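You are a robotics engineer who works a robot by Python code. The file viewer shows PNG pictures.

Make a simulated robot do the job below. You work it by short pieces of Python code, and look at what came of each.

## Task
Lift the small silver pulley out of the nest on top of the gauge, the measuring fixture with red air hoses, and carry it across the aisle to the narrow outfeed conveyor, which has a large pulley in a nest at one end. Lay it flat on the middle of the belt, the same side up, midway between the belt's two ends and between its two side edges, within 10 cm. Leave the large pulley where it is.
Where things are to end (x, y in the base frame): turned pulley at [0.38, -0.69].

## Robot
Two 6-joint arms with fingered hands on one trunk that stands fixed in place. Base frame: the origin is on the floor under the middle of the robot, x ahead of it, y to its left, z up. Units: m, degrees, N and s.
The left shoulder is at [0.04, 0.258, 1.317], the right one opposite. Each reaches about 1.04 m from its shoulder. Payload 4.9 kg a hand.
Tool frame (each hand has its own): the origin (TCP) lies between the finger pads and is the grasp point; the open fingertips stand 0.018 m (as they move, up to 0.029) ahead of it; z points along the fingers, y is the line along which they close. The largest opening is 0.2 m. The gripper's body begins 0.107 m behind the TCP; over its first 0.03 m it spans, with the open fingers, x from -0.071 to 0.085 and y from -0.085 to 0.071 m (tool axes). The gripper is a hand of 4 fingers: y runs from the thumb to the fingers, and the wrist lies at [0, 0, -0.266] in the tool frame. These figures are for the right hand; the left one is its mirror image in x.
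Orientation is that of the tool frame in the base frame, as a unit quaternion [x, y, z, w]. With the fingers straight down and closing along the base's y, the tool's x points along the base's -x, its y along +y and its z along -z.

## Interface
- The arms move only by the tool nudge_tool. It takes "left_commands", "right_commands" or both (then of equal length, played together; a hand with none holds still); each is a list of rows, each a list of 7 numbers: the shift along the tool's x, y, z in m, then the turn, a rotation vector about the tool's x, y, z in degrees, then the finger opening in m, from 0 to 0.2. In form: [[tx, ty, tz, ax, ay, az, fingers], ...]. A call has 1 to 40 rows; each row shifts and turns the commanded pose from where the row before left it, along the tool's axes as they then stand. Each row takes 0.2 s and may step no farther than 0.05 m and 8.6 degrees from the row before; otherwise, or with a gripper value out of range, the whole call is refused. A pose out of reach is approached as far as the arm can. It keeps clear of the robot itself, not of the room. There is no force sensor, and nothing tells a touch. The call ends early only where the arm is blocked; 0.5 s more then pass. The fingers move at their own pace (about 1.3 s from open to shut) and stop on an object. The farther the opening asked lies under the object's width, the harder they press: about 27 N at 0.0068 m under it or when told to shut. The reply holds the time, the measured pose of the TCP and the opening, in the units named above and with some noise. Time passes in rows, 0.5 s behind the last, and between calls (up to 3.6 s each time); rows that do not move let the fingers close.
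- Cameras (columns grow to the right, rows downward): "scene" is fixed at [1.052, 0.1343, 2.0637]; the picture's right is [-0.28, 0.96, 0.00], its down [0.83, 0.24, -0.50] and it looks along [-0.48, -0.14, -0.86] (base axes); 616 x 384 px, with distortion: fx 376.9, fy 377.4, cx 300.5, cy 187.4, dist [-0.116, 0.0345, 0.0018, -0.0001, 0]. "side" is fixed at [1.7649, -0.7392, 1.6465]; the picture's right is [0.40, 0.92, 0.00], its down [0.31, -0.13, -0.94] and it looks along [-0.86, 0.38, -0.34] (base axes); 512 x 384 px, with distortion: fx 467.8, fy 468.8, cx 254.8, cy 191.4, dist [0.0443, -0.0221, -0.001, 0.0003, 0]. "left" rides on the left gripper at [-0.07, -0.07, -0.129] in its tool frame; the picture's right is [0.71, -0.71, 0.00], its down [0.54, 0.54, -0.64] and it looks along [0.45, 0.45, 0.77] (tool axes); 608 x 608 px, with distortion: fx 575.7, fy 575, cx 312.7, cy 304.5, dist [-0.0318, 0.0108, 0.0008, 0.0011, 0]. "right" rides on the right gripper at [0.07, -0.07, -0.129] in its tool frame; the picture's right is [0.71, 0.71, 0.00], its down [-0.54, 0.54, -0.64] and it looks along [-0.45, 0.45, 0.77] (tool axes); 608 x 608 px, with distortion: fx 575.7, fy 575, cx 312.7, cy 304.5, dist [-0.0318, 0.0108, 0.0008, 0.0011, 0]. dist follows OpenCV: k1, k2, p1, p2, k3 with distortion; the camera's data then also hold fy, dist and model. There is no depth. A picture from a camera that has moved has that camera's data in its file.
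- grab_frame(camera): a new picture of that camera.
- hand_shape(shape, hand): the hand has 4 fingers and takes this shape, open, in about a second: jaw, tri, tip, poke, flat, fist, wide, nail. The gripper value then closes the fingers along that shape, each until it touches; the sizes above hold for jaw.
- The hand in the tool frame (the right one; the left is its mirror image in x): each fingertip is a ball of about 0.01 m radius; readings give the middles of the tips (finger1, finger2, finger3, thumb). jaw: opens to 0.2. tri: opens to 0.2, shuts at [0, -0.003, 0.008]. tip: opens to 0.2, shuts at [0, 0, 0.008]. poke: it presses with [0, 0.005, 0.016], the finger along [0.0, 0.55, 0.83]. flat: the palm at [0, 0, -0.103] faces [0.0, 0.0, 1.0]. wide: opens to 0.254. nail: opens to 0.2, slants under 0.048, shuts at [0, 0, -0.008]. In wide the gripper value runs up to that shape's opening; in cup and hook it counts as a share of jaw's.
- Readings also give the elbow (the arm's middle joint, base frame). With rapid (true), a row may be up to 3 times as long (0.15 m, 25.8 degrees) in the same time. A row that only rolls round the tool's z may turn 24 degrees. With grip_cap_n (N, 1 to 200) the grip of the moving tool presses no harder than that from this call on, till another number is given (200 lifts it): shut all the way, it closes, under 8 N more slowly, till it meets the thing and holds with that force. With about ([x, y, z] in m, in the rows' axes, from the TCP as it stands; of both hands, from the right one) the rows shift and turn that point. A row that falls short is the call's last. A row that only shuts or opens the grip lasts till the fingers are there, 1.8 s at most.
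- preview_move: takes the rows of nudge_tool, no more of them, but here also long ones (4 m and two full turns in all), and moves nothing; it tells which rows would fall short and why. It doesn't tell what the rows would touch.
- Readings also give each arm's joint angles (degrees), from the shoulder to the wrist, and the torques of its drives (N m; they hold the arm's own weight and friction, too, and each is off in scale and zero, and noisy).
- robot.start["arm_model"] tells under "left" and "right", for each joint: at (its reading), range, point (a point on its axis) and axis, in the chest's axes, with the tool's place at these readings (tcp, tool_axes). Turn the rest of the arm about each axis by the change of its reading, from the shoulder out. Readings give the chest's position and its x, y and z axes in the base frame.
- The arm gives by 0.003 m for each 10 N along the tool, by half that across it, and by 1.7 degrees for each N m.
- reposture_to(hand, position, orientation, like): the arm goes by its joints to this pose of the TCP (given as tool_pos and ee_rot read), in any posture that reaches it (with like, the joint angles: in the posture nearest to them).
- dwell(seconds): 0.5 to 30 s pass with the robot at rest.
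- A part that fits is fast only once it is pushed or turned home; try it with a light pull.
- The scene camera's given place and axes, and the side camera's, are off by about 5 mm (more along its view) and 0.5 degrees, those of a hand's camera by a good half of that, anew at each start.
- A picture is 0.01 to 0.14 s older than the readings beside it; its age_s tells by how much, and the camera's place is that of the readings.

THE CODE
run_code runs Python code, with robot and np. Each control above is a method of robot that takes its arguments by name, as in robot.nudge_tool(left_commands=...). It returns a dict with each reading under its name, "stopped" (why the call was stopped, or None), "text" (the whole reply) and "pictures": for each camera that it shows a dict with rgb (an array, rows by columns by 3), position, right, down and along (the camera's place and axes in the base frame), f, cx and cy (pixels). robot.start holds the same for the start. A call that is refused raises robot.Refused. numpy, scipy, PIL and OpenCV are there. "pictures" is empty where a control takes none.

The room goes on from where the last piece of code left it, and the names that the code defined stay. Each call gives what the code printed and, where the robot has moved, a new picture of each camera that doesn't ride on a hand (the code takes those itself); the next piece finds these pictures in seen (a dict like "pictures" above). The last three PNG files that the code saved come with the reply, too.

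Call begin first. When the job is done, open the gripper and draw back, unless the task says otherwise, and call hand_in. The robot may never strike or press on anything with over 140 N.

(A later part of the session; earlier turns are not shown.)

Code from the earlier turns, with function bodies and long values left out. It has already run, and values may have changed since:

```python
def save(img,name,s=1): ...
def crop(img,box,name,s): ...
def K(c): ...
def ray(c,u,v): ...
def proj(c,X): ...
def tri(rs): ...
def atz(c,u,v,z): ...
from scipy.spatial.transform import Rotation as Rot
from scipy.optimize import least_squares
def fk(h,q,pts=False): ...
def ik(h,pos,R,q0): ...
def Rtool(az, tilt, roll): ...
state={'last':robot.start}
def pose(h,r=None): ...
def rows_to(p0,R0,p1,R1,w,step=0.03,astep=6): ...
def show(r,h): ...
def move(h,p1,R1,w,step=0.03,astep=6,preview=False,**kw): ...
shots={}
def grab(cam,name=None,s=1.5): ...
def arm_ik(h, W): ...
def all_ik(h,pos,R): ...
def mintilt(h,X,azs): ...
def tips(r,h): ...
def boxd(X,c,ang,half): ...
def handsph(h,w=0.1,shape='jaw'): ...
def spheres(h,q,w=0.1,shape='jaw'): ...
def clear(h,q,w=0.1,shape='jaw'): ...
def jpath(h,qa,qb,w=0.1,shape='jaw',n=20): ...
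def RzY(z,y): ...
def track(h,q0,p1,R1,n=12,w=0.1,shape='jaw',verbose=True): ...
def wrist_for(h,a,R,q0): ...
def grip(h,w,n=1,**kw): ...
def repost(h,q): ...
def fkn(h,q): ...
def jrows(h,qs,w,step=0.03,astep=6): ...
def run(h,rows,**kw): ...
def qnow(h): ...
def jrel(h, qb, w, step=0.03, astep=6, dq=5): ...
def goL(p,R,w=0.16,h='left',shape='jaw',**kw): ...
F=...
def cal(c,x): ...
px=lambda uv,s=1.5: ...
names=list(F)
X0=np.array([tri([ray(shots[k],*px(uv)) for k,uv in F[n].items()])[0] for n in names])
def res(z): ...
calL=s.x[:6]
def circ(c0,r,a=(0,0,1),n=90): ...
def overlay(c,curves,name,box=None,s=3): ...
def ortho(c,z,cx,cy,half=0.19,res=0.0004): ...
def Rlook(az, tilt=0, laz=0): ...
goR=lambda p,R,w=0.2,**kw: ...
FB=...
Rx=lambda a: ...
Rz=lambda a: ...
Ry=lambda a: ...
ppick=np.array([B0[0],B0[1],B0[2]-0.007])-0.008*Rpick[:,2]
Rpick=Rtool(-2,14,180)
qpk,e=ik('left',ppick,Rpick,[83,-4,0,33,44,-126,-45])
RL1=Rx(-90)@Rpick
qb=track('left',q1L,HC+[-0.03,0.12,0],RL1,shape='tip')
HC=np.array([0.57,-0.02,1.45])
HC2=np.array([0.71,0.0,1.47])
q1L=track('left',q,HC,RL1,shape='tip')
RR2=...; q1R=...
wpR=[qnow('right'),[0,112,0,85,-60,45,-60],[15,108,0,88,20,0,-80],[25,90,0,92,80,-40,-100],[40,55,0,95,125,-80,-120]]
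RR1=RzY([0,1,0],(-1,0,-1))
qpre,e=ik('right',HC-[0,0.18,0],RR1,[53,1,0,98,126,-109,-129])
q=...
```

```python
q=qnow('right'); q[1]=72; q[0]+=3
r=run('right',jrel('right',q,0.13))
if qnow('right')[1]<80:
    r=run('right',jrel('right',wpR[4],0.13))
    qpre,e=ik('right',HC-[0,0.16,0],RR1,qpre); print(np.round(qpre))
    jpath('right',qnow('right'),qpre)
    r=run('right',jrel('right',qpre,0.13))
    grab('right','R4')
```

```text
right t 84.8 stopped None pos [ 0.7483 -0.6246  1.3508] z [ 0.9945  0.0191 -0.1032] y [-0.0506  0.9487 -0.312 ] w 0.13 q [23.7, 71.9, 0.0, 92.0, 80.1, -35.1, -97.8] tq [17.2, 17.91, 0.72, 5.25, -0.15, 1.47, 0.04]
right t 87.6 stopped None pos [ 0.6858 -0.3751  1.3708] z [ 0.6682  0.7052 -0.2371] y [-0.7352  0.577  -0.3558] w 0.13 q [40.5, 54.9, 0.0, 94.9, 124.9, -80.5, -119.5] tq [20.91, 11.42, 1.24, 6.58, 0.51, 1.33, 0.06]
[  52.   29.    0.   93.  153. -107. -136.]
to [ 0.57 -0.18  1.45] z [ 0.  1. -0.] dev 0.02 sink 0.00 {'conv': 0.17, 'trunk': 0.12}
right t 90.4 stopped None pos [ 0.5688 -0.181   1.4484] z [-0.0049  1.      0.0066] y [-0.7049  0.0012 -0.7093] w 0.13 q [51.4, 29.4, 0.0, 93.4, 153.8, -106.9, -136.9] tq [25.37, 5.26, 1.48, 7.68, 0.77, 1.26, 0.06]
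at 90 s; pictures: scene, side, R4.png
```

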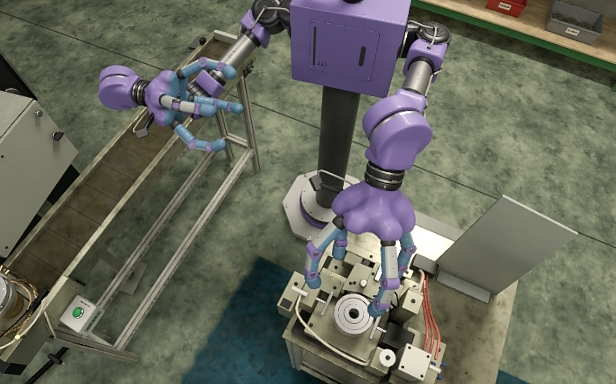

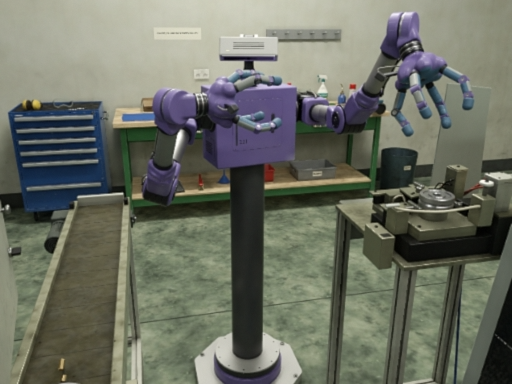

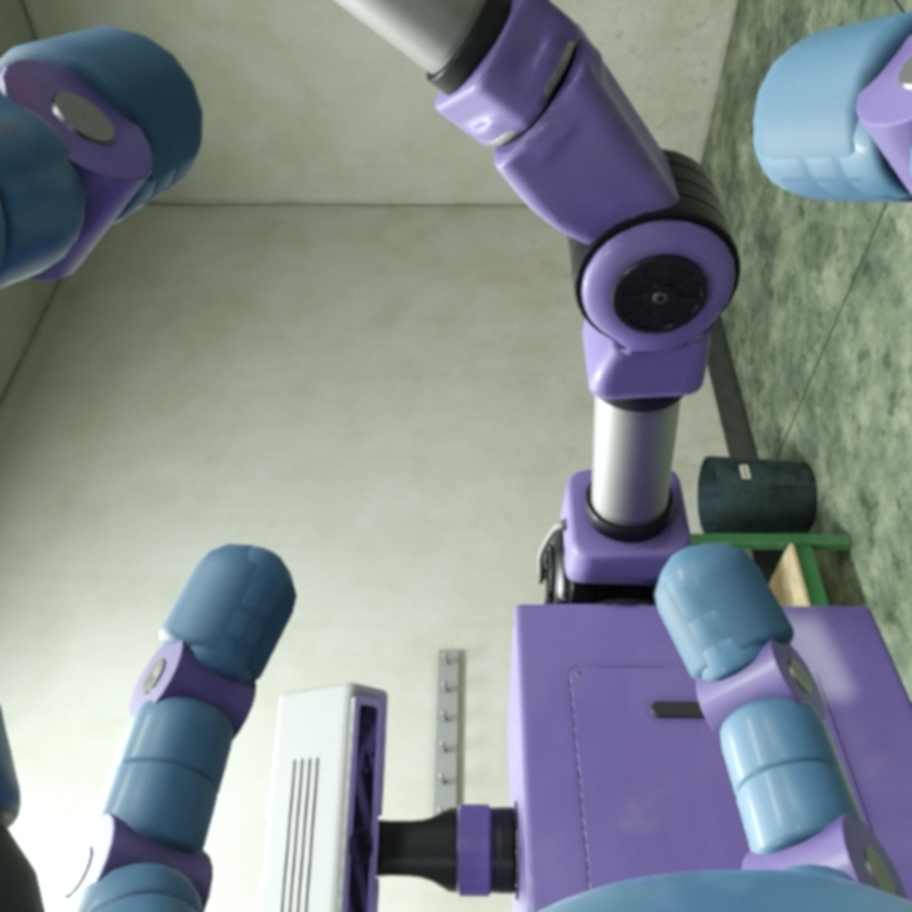

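```python
def handsph(h,w=0.1,shape='jaw'):
    S_=[]; sx=1 if h=='right' else -1
    for k,(ux,uy) in enumerate([(1,0),(0,1),(-1,0),(0,-1)]):
        b=np.array([0.059,-0.108]); t=np.array([w/2+0.01,0.008])
        if shape=='tip' and k in(0,2): t=np.array([0.146,-0.013])
        d=np.linalg.norm(t-b); u=(t-b)/d; x=min(0.058,(0.058**2-0.069**2+d*d)/(2*d)); hh=np.sqrt(max(0,0.058**2-x*x))
        kn=b+u*x+np.array([u[1],-u[0]])*hh
        for a_,b_ in [(b,kn),(kn,t)]:
            for s in np.linspace(0,1,8):
                r_,z_=a_+(b_-a_)*s; S_.append([ux*r_,uy*r_,z_,0.011])
        S_.append([ux*0.052,uy*0.052,-0.128,0.025])
    S_+= [[0,0,-0.158,0.055],[0,0,-0.21,0.04],[0,0,-0.266,0.075],[0.07*sx,-0.07,-0.137,0.022]]
    return np.array(S_)
def hh(pL,RL,wL,sL,pR,RR,wR,sR):
    A=handsph('left',wL,sL);B=handsph('right',wR,sR)
    XA=A[:,:3]@RL.T+pL;XB=B[:,:3]@RR.T+pR
    return (np.linalg.norm(XA[:,None]-XB[None],axis=2)-A[:,3,None]-B[None,:,3]).min()
a1=np.array([0,1.,0])
pL1=HC+0.011*a1-0.008*RL1[:,2]; pR1=HC-0.008*RR1[:,2]
print('H1 gap',[round(hh(pL1,RL1,wl,'tip',pR1,RR1,wr,'jaw'),3) for wl,wr in[(0.09,0.12),(0.09,0.085),(0.12,0.085)]])
RR2=Rz(-45)@RR1; pR2=HC2-0.008*RR2[:,2]
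for sgn in(1,-1):
    RL2=RzY([1,-1,0],(sgn,sgn,0)); pL2=HC2-0.008*RL2[:,2]
    print('H2 gap',[round(min(hh(pL2-s*RL2[:,2],RL2,wl,'tip',pR2-t*RR2[:,2],RR2,wr,'jaw') for s,t in [(0,0),(.02,0),(.04,0),(.06,0),(0.1,0),(0,.02),(0,.04),(0,.06),(0,.1)]),3) for wl,wr in[(0.06,0.085),(0.02,0.085),(0.02,0.115)]])
r=goL([0.83,0.17,1.43],Rtool(-2,38,180),0.13,astep=8)
r=robot.hand_shape(shape='tip',hand='left'); state['last']=r; grip('left',0.09)
r=goL([0.78,0.12,1.45],Rx(-30)@Rtool(-2,30,180),0.09,shape='tip')
r=goL(pL1+[0,0.06,0],RL1,0.09,shape='tip')
r=goL(pL1,RL1,0.09,shape='tip')
move('right',pR1,RR1,0.12,step=0.015,preview=True)
```

```text
H1 gap [np.float64(0.027), np.float64(0.019), np.float64(0.027)]
H2 gap [np.float64(0.015), np.float64(0.015), np.float64(0.026)]
H2 gap [np.float64(0.015), np.float64(0.015), np.float64(0.026)]
track end [  88.   -8.    0.   57.   47. -136.  -36.] err 0.0000 maxstep 10 {'panel': 0.14, 'gauge': 0.15, 'posts': 0.12, 'trunk': 0.04, 'head': 0.14}
left t 93.9 stopped None pos [0.8309 0.1702 1.4298] z [ 0.6142 -0.0199 -0.7889] y [-0.0385 -0.9992 -0.0048] w 0.1299 q [87.7, -7.6, 0.0, 56.6, 46.9, -135.5, -36.5] tq [42.47, -0.21, -0.61, 9.86, -0.22, 0.53, -0.03]
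left tip 0.0909 [[-0.1462, 0.0002, -0.013], [-0.0002, 0.054, 0.0084], [0.1457, -0.0002, -0.0133], [0.0004, -0.0551, 0.0078]]
track end [  86.   -2.    0.   63.   86. -146.   -4.] err 0.0000 maxstep 4 {'panel': 0.12, 'gauge': 0.13, 'posts': 0.14, 'trunk': 0.05, 'head': 0.14}
left t 99.1 stopped None pos [0.7792 0.1215 1.4493] z [ 0.5051 -0.4446 -0.7398] y [-0.0332 -0.8665  0.4981] w 0.0908 q [85.4, -1.9, 0.0, 64.1, 86.2, -146.6, -3.7] tq [41.84, 0.21, -0.21, 8.93, 0.49, 1.02, -0.11]
track end [ 47.  13.   0. 112. 118. -95.   7.] err 0.0000 maxstep 8 {'panel': 0.05, 'table': 0.1, 'trunk': 0.06}
left t 101.8 stopped None pos [0.5699 0.0607 1.4501] z [ 0.2439 -0.9697  0.0098] y [-0.0344  0.0014  0.9994] w 0.0909 q [46.5, 13.3, 0.0, 112.0, 118.0, -95.0, 6.3] tq [31.47, 3.02, -0.48, 5.89, 0.79, 1.93, -0.05]
track end [  47.   -0.    0.  113.  109. -102.   10.] err 0.0000 maxstep 1 {'panel': 0.07, 'table': 0.09, 'trunk': 0.05, 'col': 0.15}
left t 102.8 stopped None pos [ 0.5658 -0.0029  1.4493] z [ 0.2426 -0.9701  0.0099] y [-0.0358  0.0013  0.9994] w 0.0909 q [46.7, -0.8, 0.0, 113.1, 108.2, -102.5, 10.2] tq [32.14, -0.79, -0.51, 6.25, 0.8, 1.76, 0.02]
every row is in reach
right fingertips at the last pose, as now bent (base frame): [[0.623, -0.02, 1.396], [0.517, -0.02, 1.397], [0.517, -0.02, 1.502], [0.623, -0.02, 1.502]]
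at 103 s; pictures: scene, side
```

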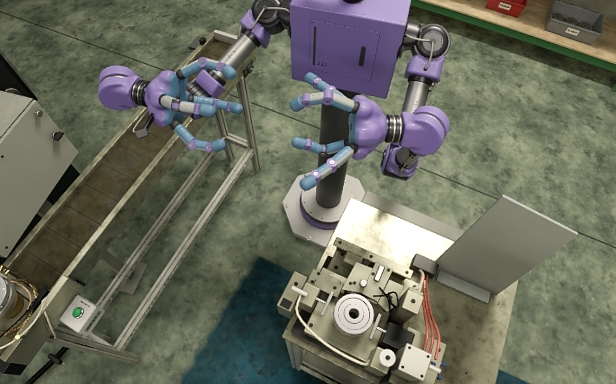

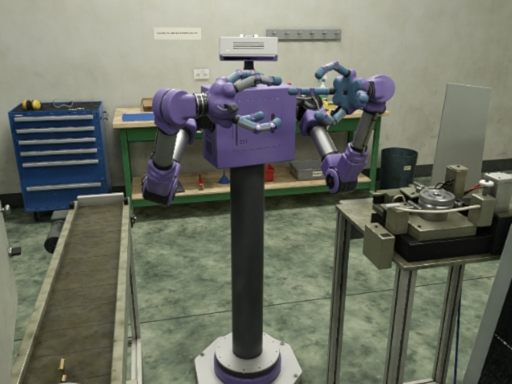

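```python
r=move('right',pR1-[0,0.04,0],RR1,0.12,step=0.02)
r=move('right',pR1,RR1,0.12,step=0.008)
grab('right','R5');grab('left','L6')
print(hh(*pose('left'),0.09,'tip',*pose('right'),0.12,'jaw'))
```

```text
right t 104.4 stopped None pos [ 0.5685 -0.0697  1.4476] z [ 0.0065  1.     -0.0027] y [-0.709   0.0027 -0.7052] w 0.1197 q [51.7, 13.0, 0.0, 99.2, 136.4, -106.7, -130.1] tq [25.34, 1.92, 1.01, 8.75, 0.6, 1.37, 0.08]
right t 106.1 stopped None pos [ 0.5699 -0.0274  1.4518] z [-0.0055  1.     -0.0023] y [-0.7112 -0.0055 -0.703 ] w 0.12 q [52.7, 5.7, 0.0, 99.0, 130.7, -108.7, -128.2] tq [25.83, 0.13, 1.0, 8.26, 0.55, 1.48, 0.02]
0.024104373030069803
at 106 s; pictures: scene, side, R5.png, L6.png
```

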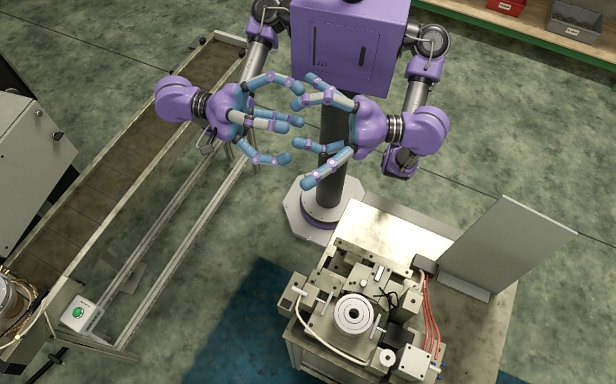

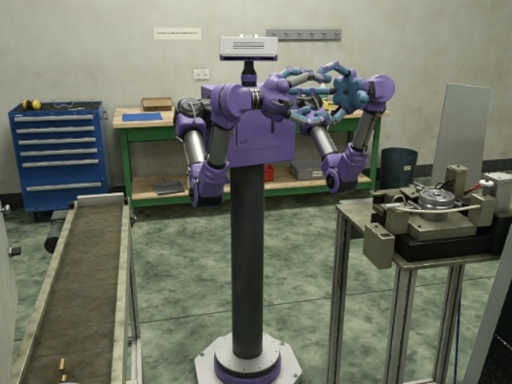

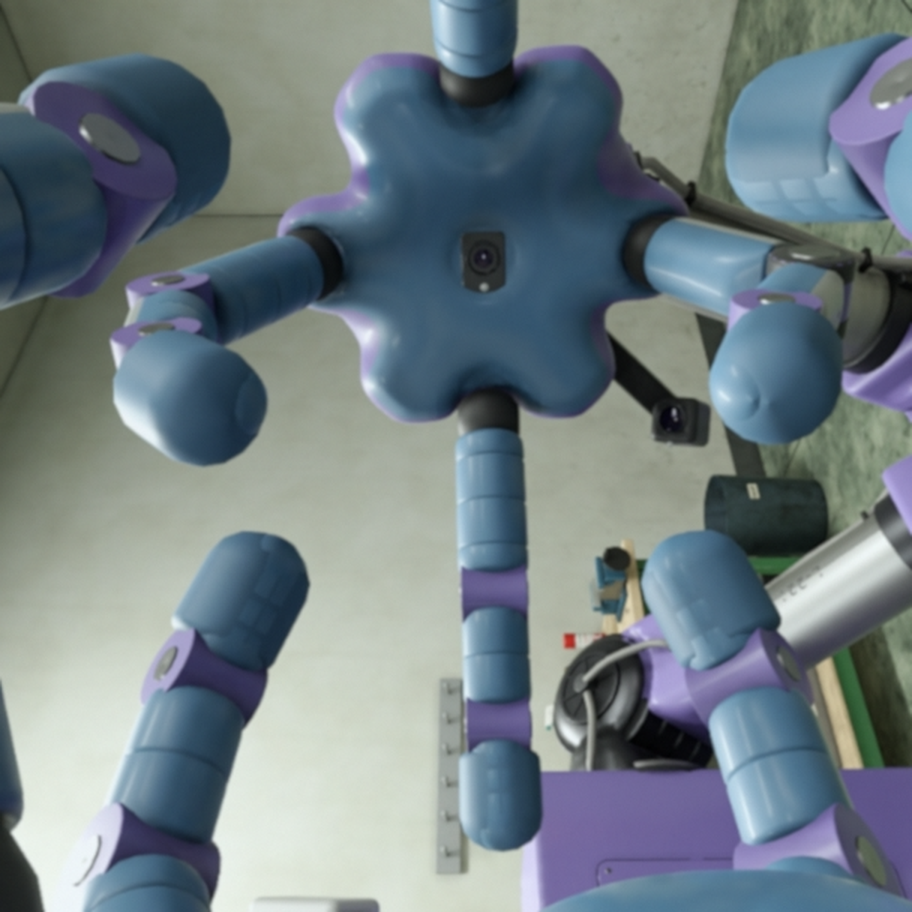

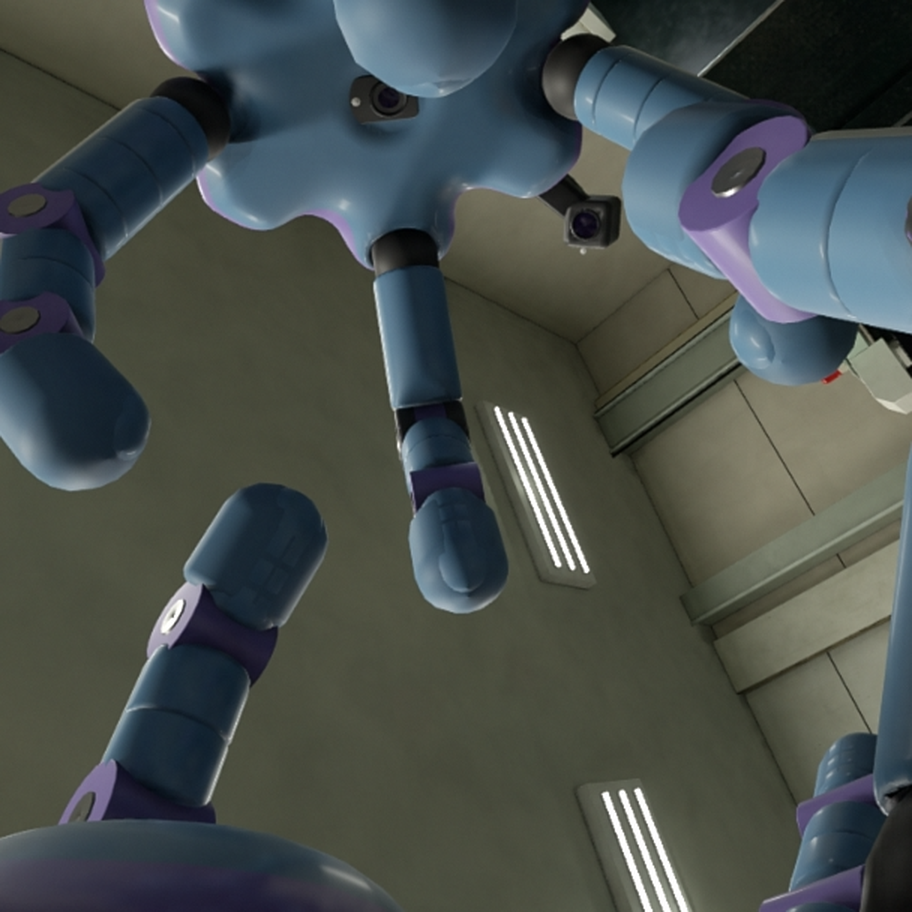

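```python
def gap_path(h,p1,R1,wL,sL,wR,sR='jaw',n=12):
    p0,R0=pose(h); rv=Rot.from_matrix(R0.T@R1).as_rotvec(); g=9
    for s in np.linspace(0,1,n):
        p=p0+(np.array(p1)-p0)*s;R=R0@Rot.from_rotvec(rv*s).as_matrix()
        g=min(g,hh(p,R,wL,sL,*pose('right'),wR,sR) if h=='left' else hh(*pose('left'),wL,sL,p,R,wR,sR))
    print('hand gap %.3f'%g); return g
RL2=RzY([1,-1,0],(-1,-1,0)); pL2=HC2-0.008*RL2[:,2]
r=goR(pR1-[0,0.14,0],RR1,0.09)
assert gap_path('left',pL2-0.12*RL2[:,2],RL2,0.06,'tip',0.09)>0.02
r=goL(pL2-0.12*RL2[:,2],RL2,0.06,shape='tip')
assert gap_path('right',pR2-0.08*RR2[:,2],RR2,0.06,'tip',0.09)>0.015
r=goR(pR2-0.08*RR2[:,2],RR2,0.09)
assert gap_path('right',pR2,RR2,0.06,'tip',0.09)>0.012
r=goR(pR2,RR2,0.09,step=0.015)
gap_path('left',pL2,RL2,0.06,'tip',0.09)
move('left',pL2,RL2,0.06,step=0.01,preview=True)
```

```text
track end [  52.   28.    0.   94.  152. -107. -136.] err 0.0000 maxstep 2 {'trunk': 0.07}
right t 107.5 stopped None pos [ 0.5737 -0.1668  1.4496] z [-0.0024  1.     -0.0021] y [-0.7045 -0.0032 -0.7097] w 0.0895 q [52.2, 27.1, 0.0, 93.5, 151.4, -107.5, -135.6] tq [25.73, 5.85, 0.23, 8.3, 0.79, 1.38, 0.15]
hand gap 0.130
track end [ 46.   7.   0. 124.  80. -96. -65.] err 0.0000 maxstep 8 {'panel': 0.11, 'table': 0.09, 'gauge': 0.1, 'trunk': 0.06}
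left t 111.2 stopped None pos [0.6186 0.0888 1.471 ] z [ 0.6989 -0.7152  0.0005] y [-0.7152 -0.6989  0.0013] w 0.0593 q [46.4, 6.6, 0.0, 123.6, 80.3, -96.1, -65.4] tq [28.61, 1.36, -0.25, 4.5, -0.03, 1.72, -0.16]
hand gap 0.075
track end [  48.   -2.    0.  119.   74.  -98. -115.] err 0.0000 maxstep 7 {'trunk': 0.05, 'col': 0.15}
right t 113.4 stopped None pos [ 0.6465 -0.0627  1.47  ] z [0.7064 0.7078 0.0057] y [-0.4972  0.5018 -0.7078] w 0.0897 q [47.4, -1.8, 0.0, 119.6, 74.0, -97.4, -115.4] tq [24.15, -0.83, 0.6, 6.41, 0.07, 1.22, 0.02]
hand gap 0.063
track end [  51.  -13.    0.  108.   63.  -93. -126.] err 0.0000 maxstep 1 {'trunk': 0.02, 'col': 0.13}
right t 115.1 stopped None pos [ 0.7035 -0.0057  1.4702] z [ 0.7095  0.7047 -0.0036] y [-0.5004  0.5002 -0.7067] w 0.0897 q [50.7, -13.9, 0.0, 108.5, 62.4, -93.8, -125.1] tq [24.76, -2.59, 1.13, 9.42, 0.28, 1.47, 0.04]
hand gap 0.027
every row is in reach
left fingertips at the last pose, as now bent (base frame): [[0.696, 0.016, 1.323], [0.683, -0.028, 1.469], [0.697, 0.014, 1.612], [0.739, 0.029, 1.469]]
at 115 s; pictures: scene, side
```

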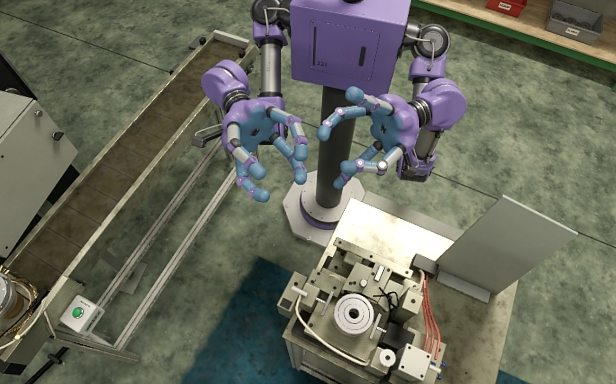

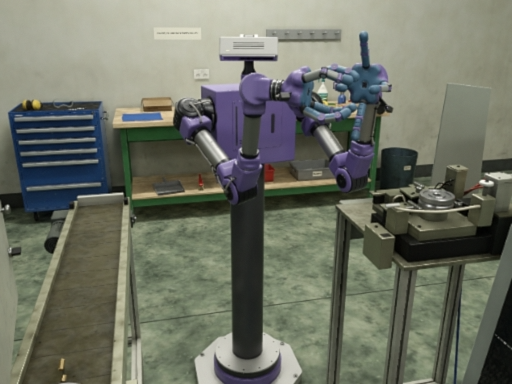

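```python
r=move('left',pL2-0.03*RL2[:,2],RL2,0.06,step=0.015)
r=move('left',pL2,RL2,0.06,step=0.008)
grip('left',0.036)
grab('right','R6');grab('left','L7')
def tipsW(h,r=None):
    r=r or state['last']; p,R=pose(h,r); return np.array(r[h+'_fingertips'])@R.T+p
def ballcurve(c,X,r=0.01): return circ(X,r,np.array(X)-c['position'],30)
for nm,cam,out in [('R6',shots['R6'],'a.png'),('L7',shots['L7'],'b.png')]:
    overlay(cam,[np.vstack([ballcurve(cam,X) for X in tipsW('left')]),np.vstack([ballcurve(cam,X) for X in tipsW('right')])],out,s=2)
state['H2dry']=state['last']
```

```text
left t 116.7 stopped None pos [0.6847 0.0269 1.4702] z [ 0.7097 -0.7045  0.0005] y [-0.7045 -0.7097  0.0013] w 0.0593 q [49.5, -9.9, 0.0, 112.6, 66.6, -95.8, -76.7] tq [31.65, -4.23, -0.48, 7.04, 0.45, 1.87, -0.15]
left t 118.1 stopped None pos [0.7044 0.0059 1.4698] z [ 0.7075 -0.7068 -0.0008] y [-0.7068 -0.7075  0.0018] w 0.0593 q [50.6, -13.4, 0.0, 108.5, 62.8, -93.3, -80.4] tq [33.36, -4.17, -0.49, 7.69, 0.5, 1.91, -0.26]
left tip 0.0345 [[-0.145, 0.0007, -0.0127], [0.0002, 0.0272, 0.0084], [0.146, 0.0004, -0.013], [-0.0001, -0.0287, 0.007]]
at 120 s; pictures: scene, side, L7.png, a.png, b.png
```

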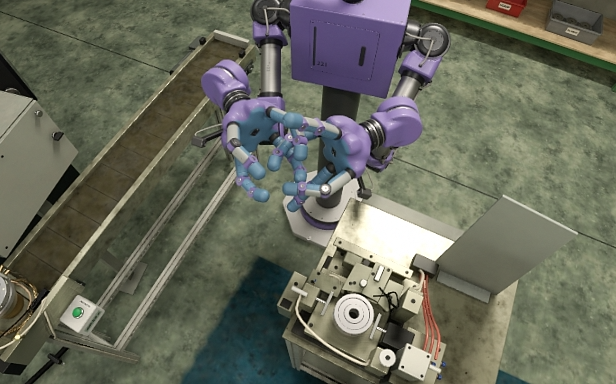

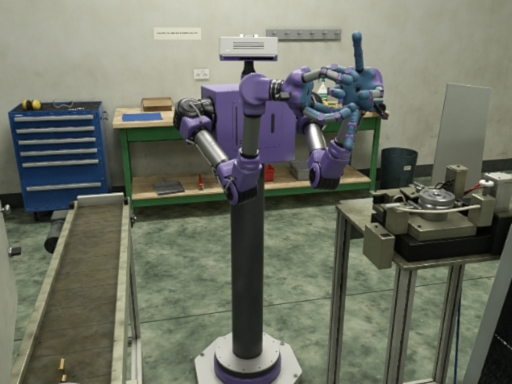

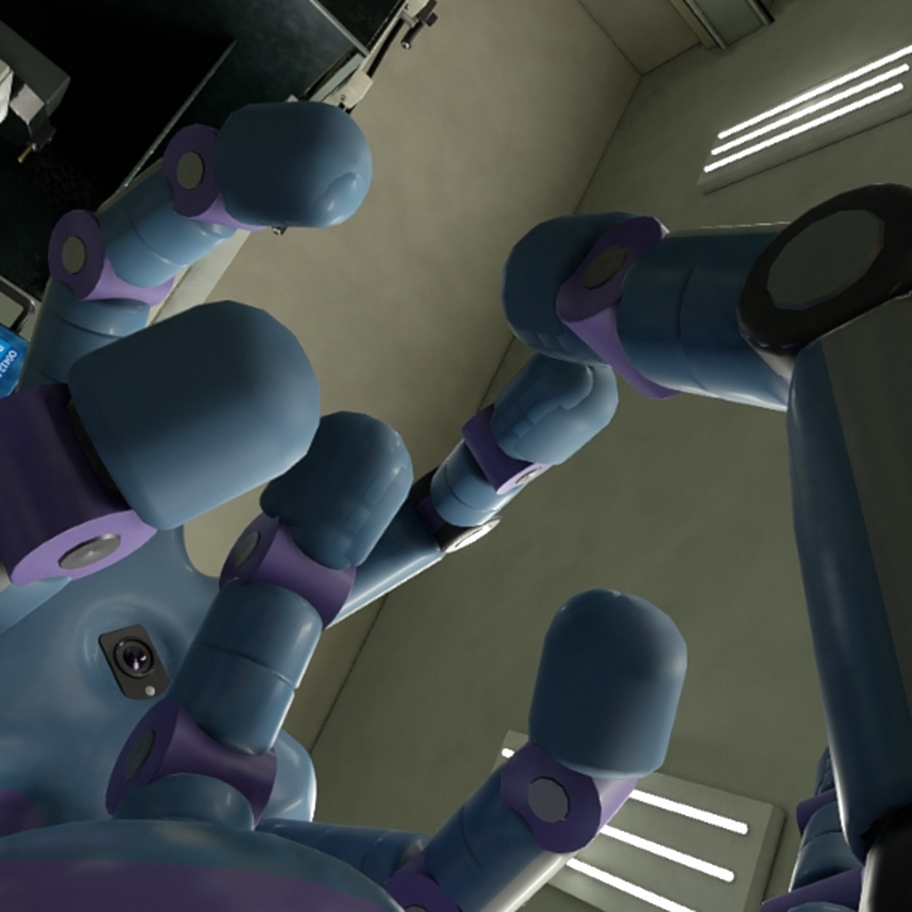

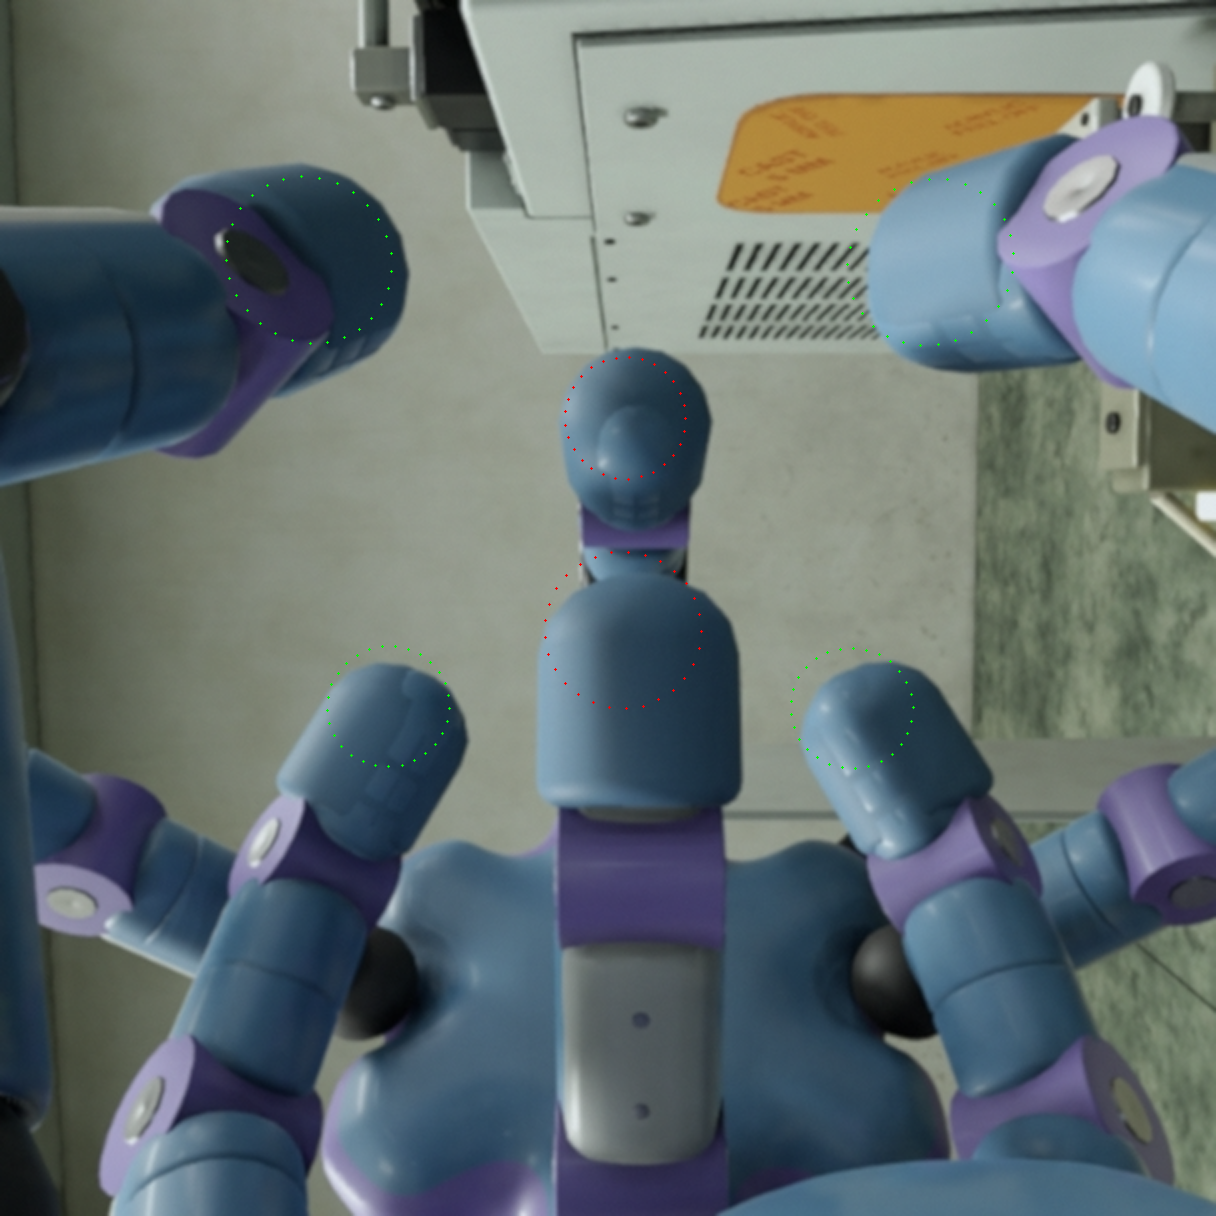

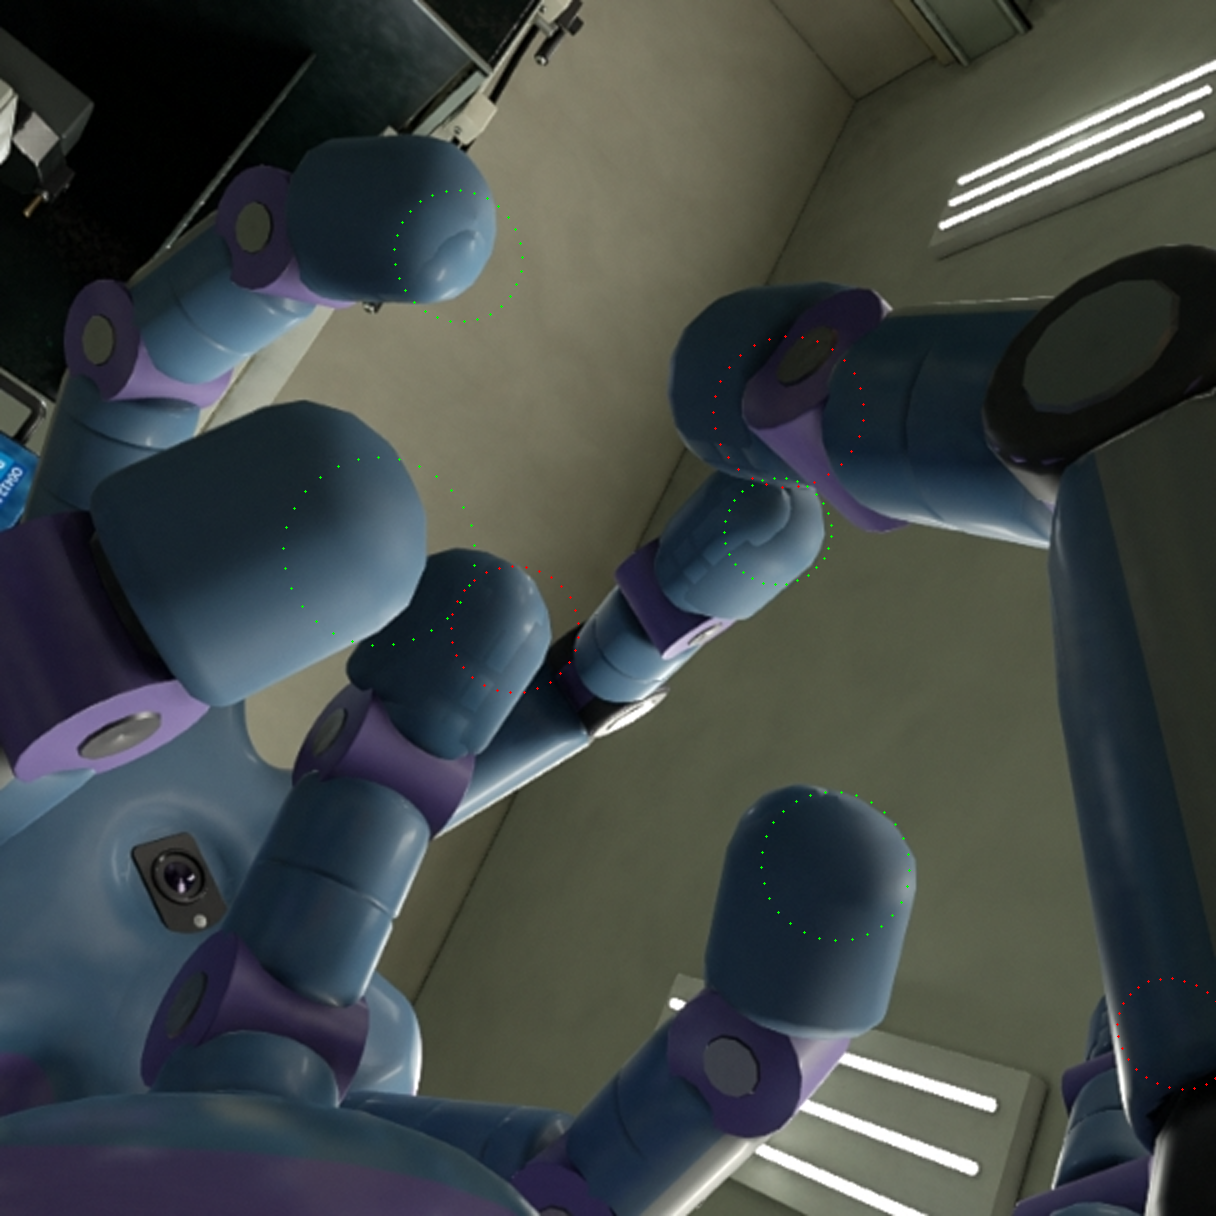

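```python
c=cal(shots['L7'],calL)
overlay(c,[np.vstack([ballcurve(c,X,0.0105) for X in tipsW('left')]),np.vstack([ballcurve(c,X,0.0105) for X in tipsW('right')])],'b.png',s=2)
TR=tipsW('right');TL=tipsW('left')
print(proj(shots['R6'],TR)*2,proj(shots['R6'],TL)*2)
```

```text
[[928.3207 262.8865]
 [850.3421 707.0984]
 [388.0301 705.3419]
 [309.4912 260.4572]] [[1537.1042  620.9366]
 [ 622.1149  629.186 ]
 [-285.7223  624.5917]
 [ 624.6623  417.7043]]
at 120 s; pictures: b.png
```

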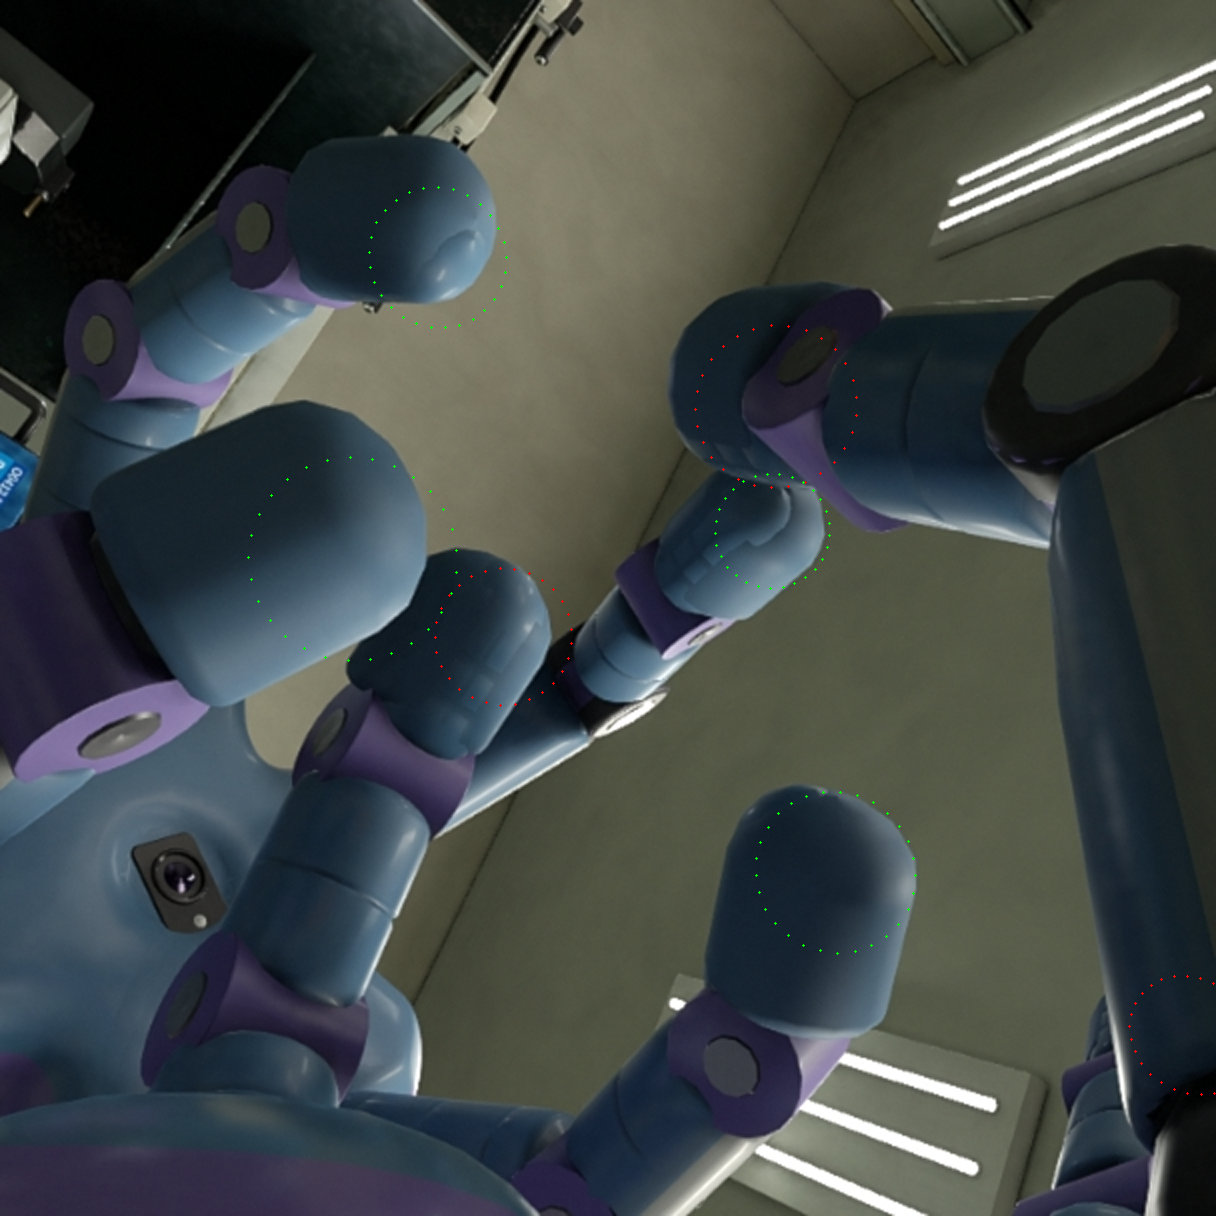

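```python
def toolcam(h):
    sx=1 if h=='right' else -1
    c=dict(shots['L2']); al=np.array([-sx*0.4545,0.4545,0.766]); ri=np.array([0.7071,sx*0.7071,0]); dn=np.cross(al,ri)
    c.update(position=np.array([0.07*sx,-0.07,-0.129]),right=ri,down=dn,along=al); return c
TCL=toolcam('left');TCR=toolcam('right')
pLd,RLd=pose('left');pRd,RRd=pose('right')
toL=lambda X:(X-pLd)@RLd; toR=lambda X:(X-pRd)@RRd
obsL=[(toL(TL[3]),px((757,378),2)),(toL(TL[1]),px((480,618),2)),
      (np.array([0,0.11,0.008]),px((143,650))),(np.array([0.11,0,0.008]),px((770,650))),
      (np.array([0,0.075,0.008]),px((224,580))),(np.array([0.075,0,0.008]),px((688,582))),
      (np.array([-0.075,0,0.008]),px((95,108))),(np.array([0,-0.075,0.008]),px((798,92))),
      (np.array([0,0.09,0.008]),px((190,610))),(np.array([0.09,0,0.008]),px((721,611)))]
pr=proj(shots['L7'],TR)*2
for act,pred in [((420,218),(458,256)),((315,512),(378,551)),((764,530),(778,531)),((825,868),(835,866))]:
    obsL.append((toL(TR[np.argmin(np.linalg.norm(pr-pred,axis=1))]),px(act,2)))
ks=['L2','L3','L4','L5']
def res(z):
    x=z[:6];nz=z[6:30].reshape(4,6);X=z[30:].reshape(-1,3);o=[]
    cs={k:cal(shots[k],x+nz[i]) for i,k in enumerate(ks)}
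    for n,Xi in zip(names,X):
        for k,uv in F[n].items(): o+=list(proj(cs[k],Xi)[0]-px(uv))
    ct=cal(TCL,x)
    for Xt,uv in obsL: o+=list((proj(ct,Xt)[0]-uv)/3.5)
    return np.r_[o,x[:3]/np.radians(0.35),x[3:]/0.003,(nz[:,:3]/np.radians(0.3)).ravel(),(nz[:,3:]/0.001).ravel()]
s=least_squares(res,np.r_[np.zeros(30),X0.ravel()],loss='soft_l1')
calL=s.x[:6]; print(np.degrees(calL[:3]),calL[3:],np.sqrt(np.mean(s.fun**2))); print(s.x[6:30].reshape(4,6))
XF=dict(zip(names,s.x[30:].reshape(-1,3))); print({k:XF[k] for k in['bore','post','vmid','rprobe_far','lprobe_near']})
print([np.round(proj(cal(TCL,calL),Xt)[0]-uv) for Xt,uv in obsL])
obsR=[(toR(TR[0]),px((955,280),2)),(toR(TR[1]),px((868,727),2)),(toR(TR[2]),px((402,728),2)),(toR(TR[3]),px((320,268),2)),(toR(TL[3]),px((636,422),2)),(toR(TL[1]),px((640,660),2)),
      (np.array([-0.11,0,0.008]),px((165,661))),(np.array([0,0.11,0.008]),px((788,661)))]
def resR(x):
    ct=cal(TCR,x); return np.r_[np.ravel([(proj(ct,Xt)[0]-uv)/3.5 for Xt,uv in obsR]),x[:3]/np.radians(0.35),x[3:]/0.003]
s2=least_squares(resR,np.zeros(6)); calR=s2.x; print(np.degrees(calR[:3]),calR[3:],np.round(s2.fun*3.5))
for n in ['a','b','d','e']:
    print(tri([ray(cal(shots[k],calR),*px(uv)) for k,uv in FB[n].items()]))
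```

```text
[ 0.1853 -0.1431  0.0653] [0.0036 0.0013 0.0066] 0.6515091630829125
[[-0.001   0.0005  0.0014  0.0001 -0.0002 -0.0004]
 [ 0.0009 -0.0024 -0.0011 -0.0004 -0.0002  0.0004]
 [ 0.0003  0.0009  0.0002  0.0004  0.0005  0.0005]
 [-0.0003 -0.0006 -0.0011 -0.0002 -0.0004 -0.0007]]
{'bore': array([0.8572, 0.2057, 1.2057]), 'post': array([0.8116, 0.3179, 1.26  ]), 'vmid': array([0.8016, 0.2135, 1.1873]), 'rprobe_far': array([0.8728, 0.1383, 1.184 ]), 'lprobe_near': array([0.8378, 0.2664, 1.1802])}
[array([0., 7.]), array([-0.,  1.]), array([-0., -2.]), array([ 2., -2.]), array([-1., -1.]), array([ 1., -2.]), array([-1., -5.]), array([2., 4.]), array([-2., -1.]), array([ 4., -1.]), array([1., 9.]), array([ 3., 10.]), array([-4., -4.]), array([-9., -2.])]
[ 0.1647 -0.0421 -0.0167] [-0.0016 -0.0012  0.0053] [ 0. -0.  0.  1. -3. -1. -0.  4.  1.  5.  0. -3. -1. -4.  1. -4.  2. -0. -0. -2. -1.  6.]
(array([ 0.3166, -0.7515,  0.8998]), [np.float64(0.000499888561066281), np.float64(0.0007229251087131728), np.float64(0.0011881312818089124)])
(array([ 0.1428, -0.6448,  0.898 ]), [np.float64(0.00011277080083736602), np.float64(0.0006789852447735504), np.float64(0.0007710880172114624)])
(array([ 0.2885, -0.6261,  0.8996]), [np.float64(0.00027463510283465883), np.float64(0.0008669775702695027), np.float64(0.0011199283805111062)])
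(array([ 0.2301, -0.6058,  0.8986]), [np.float64(3.253130144075821e-05), np.float64(0.0003718509867520846), np.float64(0.0003707812212704507)])
at 120 s; pictures: none, as the robot has not moved
```

```python
B0=XF['bore'].copy()
grip('left',0.06)
r=move('left',pL2-0.13*RL2[:,2],RL2,0.06,step=0.015)
r=goR(pR2-0.12*RR2[:,2],RR2,0.09)
Robs=Rz(-48)@RR1
r=goR([0.76,-0.14,1.32],Robs,0.17)
r=goR([0.78,-0.09,1.25],Robs,0.17)
assert gap_path('left',[0.80,0.17,1.45],Rx(-20)@Rtool(-2,40,180),0.1,'tip',0.17)>0.03
r=goL([0.80,0.17,1.45],Rx(-20)@Rtool(-2,40,180),0.104,shape='tip')
r=goL([0.85,0.2,1.36],Rtool(-3,30,180),0.104,shape='tip')
grab('right','R7');grab('left','L8')
```

```text
left tip 0.0596 [[-0.1469, 0.0003, -0.0131], [-0.0005, 0.0396, 0.0069], [0.146, 0.0004, -0.013], [-0.0003, -0.04, 0.0081]]
left t 122.9 stopped None pos [0.6115 0.0974 1.471 ] z [ 0.7052 -0.709   0.0005] y [-0.709  -0.7052  0.0013] w 0.0598 q [45.8, 9.7, 0.0, 125.0, 81.4, -94.9, -64.1] tq [29.69, 1.33, -0.36, 4.57, 0.15, 1.77, -0.16]
track end [  46.    7.    0.  124.   80.  -96. -110.] err 0.0000 maxstep 2 {'trunk': 0.03, 'col': 0.13}
right t 124.2 stopped None pos [ 0.6193 -0.0938  1.4701] z [ 0.7099  0.7043 -0.0002] y [-0.5001  0.5039 -0.7043] w 0.0897 q [46.3, 7.0, 0.0, 123.9, 79.7, -96.1, -110.0] tq [23.56, 1.02, 1.42, 5.33, 0.03, 1.32, 0.01]
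track end [  36.   11.    0.  104.   79.  -69. -144.] err 0.0000 maxstep 3 {'gauge': 0.11, 'trunk': 0.07}
right t 126.3 stopped None pos [ 0.7597 -0.1352  1.319 ] z [0.7378 0.675  0.001 ] y [-0.4737  0.5188 -0.7116] w 0.1678 q [35.8, 10.5, 0.0, 103.8, 78.9, -69.7, -144.4] tq [25.0, 2.07, 1.04, 12.66, 0.42, 1.43, 0.1]
track end [  31.    2.    0.  100.   73.  -65. -155.] err 0.0000 maxstep 1 {'gauge': 0.05, 'trunk': 0.06, 'col': 0.14}
right t 127.5 stopped None pos [ 0.7802 -0.0913  1.2526] z [ 0.7452  0.6668 -0.0003] y [-0.4738  0.5292 -0.7039] w 0.1678 q [31.3, 1.9, 0.0, 99.8, 73.3, -65.2, -154.3] tq [24.93, -0.52, 0.48, 13.63, 0.46, 1.2, 0.08]
hand gap 0.174
track end [  83.   -1.    0.   69.   70. -140.  -18.] err 0.0000 maxstep 8 {'panel': 0.12, 'table': 0.09, 'gauge': 0.1, 'trunk': 0.06}
left t 130.1 stopped None pos [0.7988 0.1687 1.4518] z [ 0.6413 -0.2769 -0.7156] y [-0.0342 -0.942   0.3339] w 0.1034 q [83.0, -1.6, 0.0, 69.2, 70.2, -140.5, -17.8] tq [40.23, 0.37, -0.31, 8.55, 0.19, 0.84, -0.07]
track end [  87.   -4.    0.   48.   48. -133.  -40.] err 0.0000 maxstep 2 {'panel': 0.11, 'gauge': 0.08, 'posts': 0.08, 'trunk': 0.05, 'head': 0.14}
left t 131.4 stopped None pos [0.8525 0.2024 1.3591] z [ 0.5047 -0.0362 -0.8625] y [-0.0545 -0.9985  0.0101] w 0.1034 q [87.1, -4.1, 0.0, 47.8, 47.8, -131.8, -40.8] tq [43.38, -0.21, -0.41, 11.55, -0.22, 0.59, -0.13]
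at 131 s; pictures: scene, side, R7.png, L8.png
```

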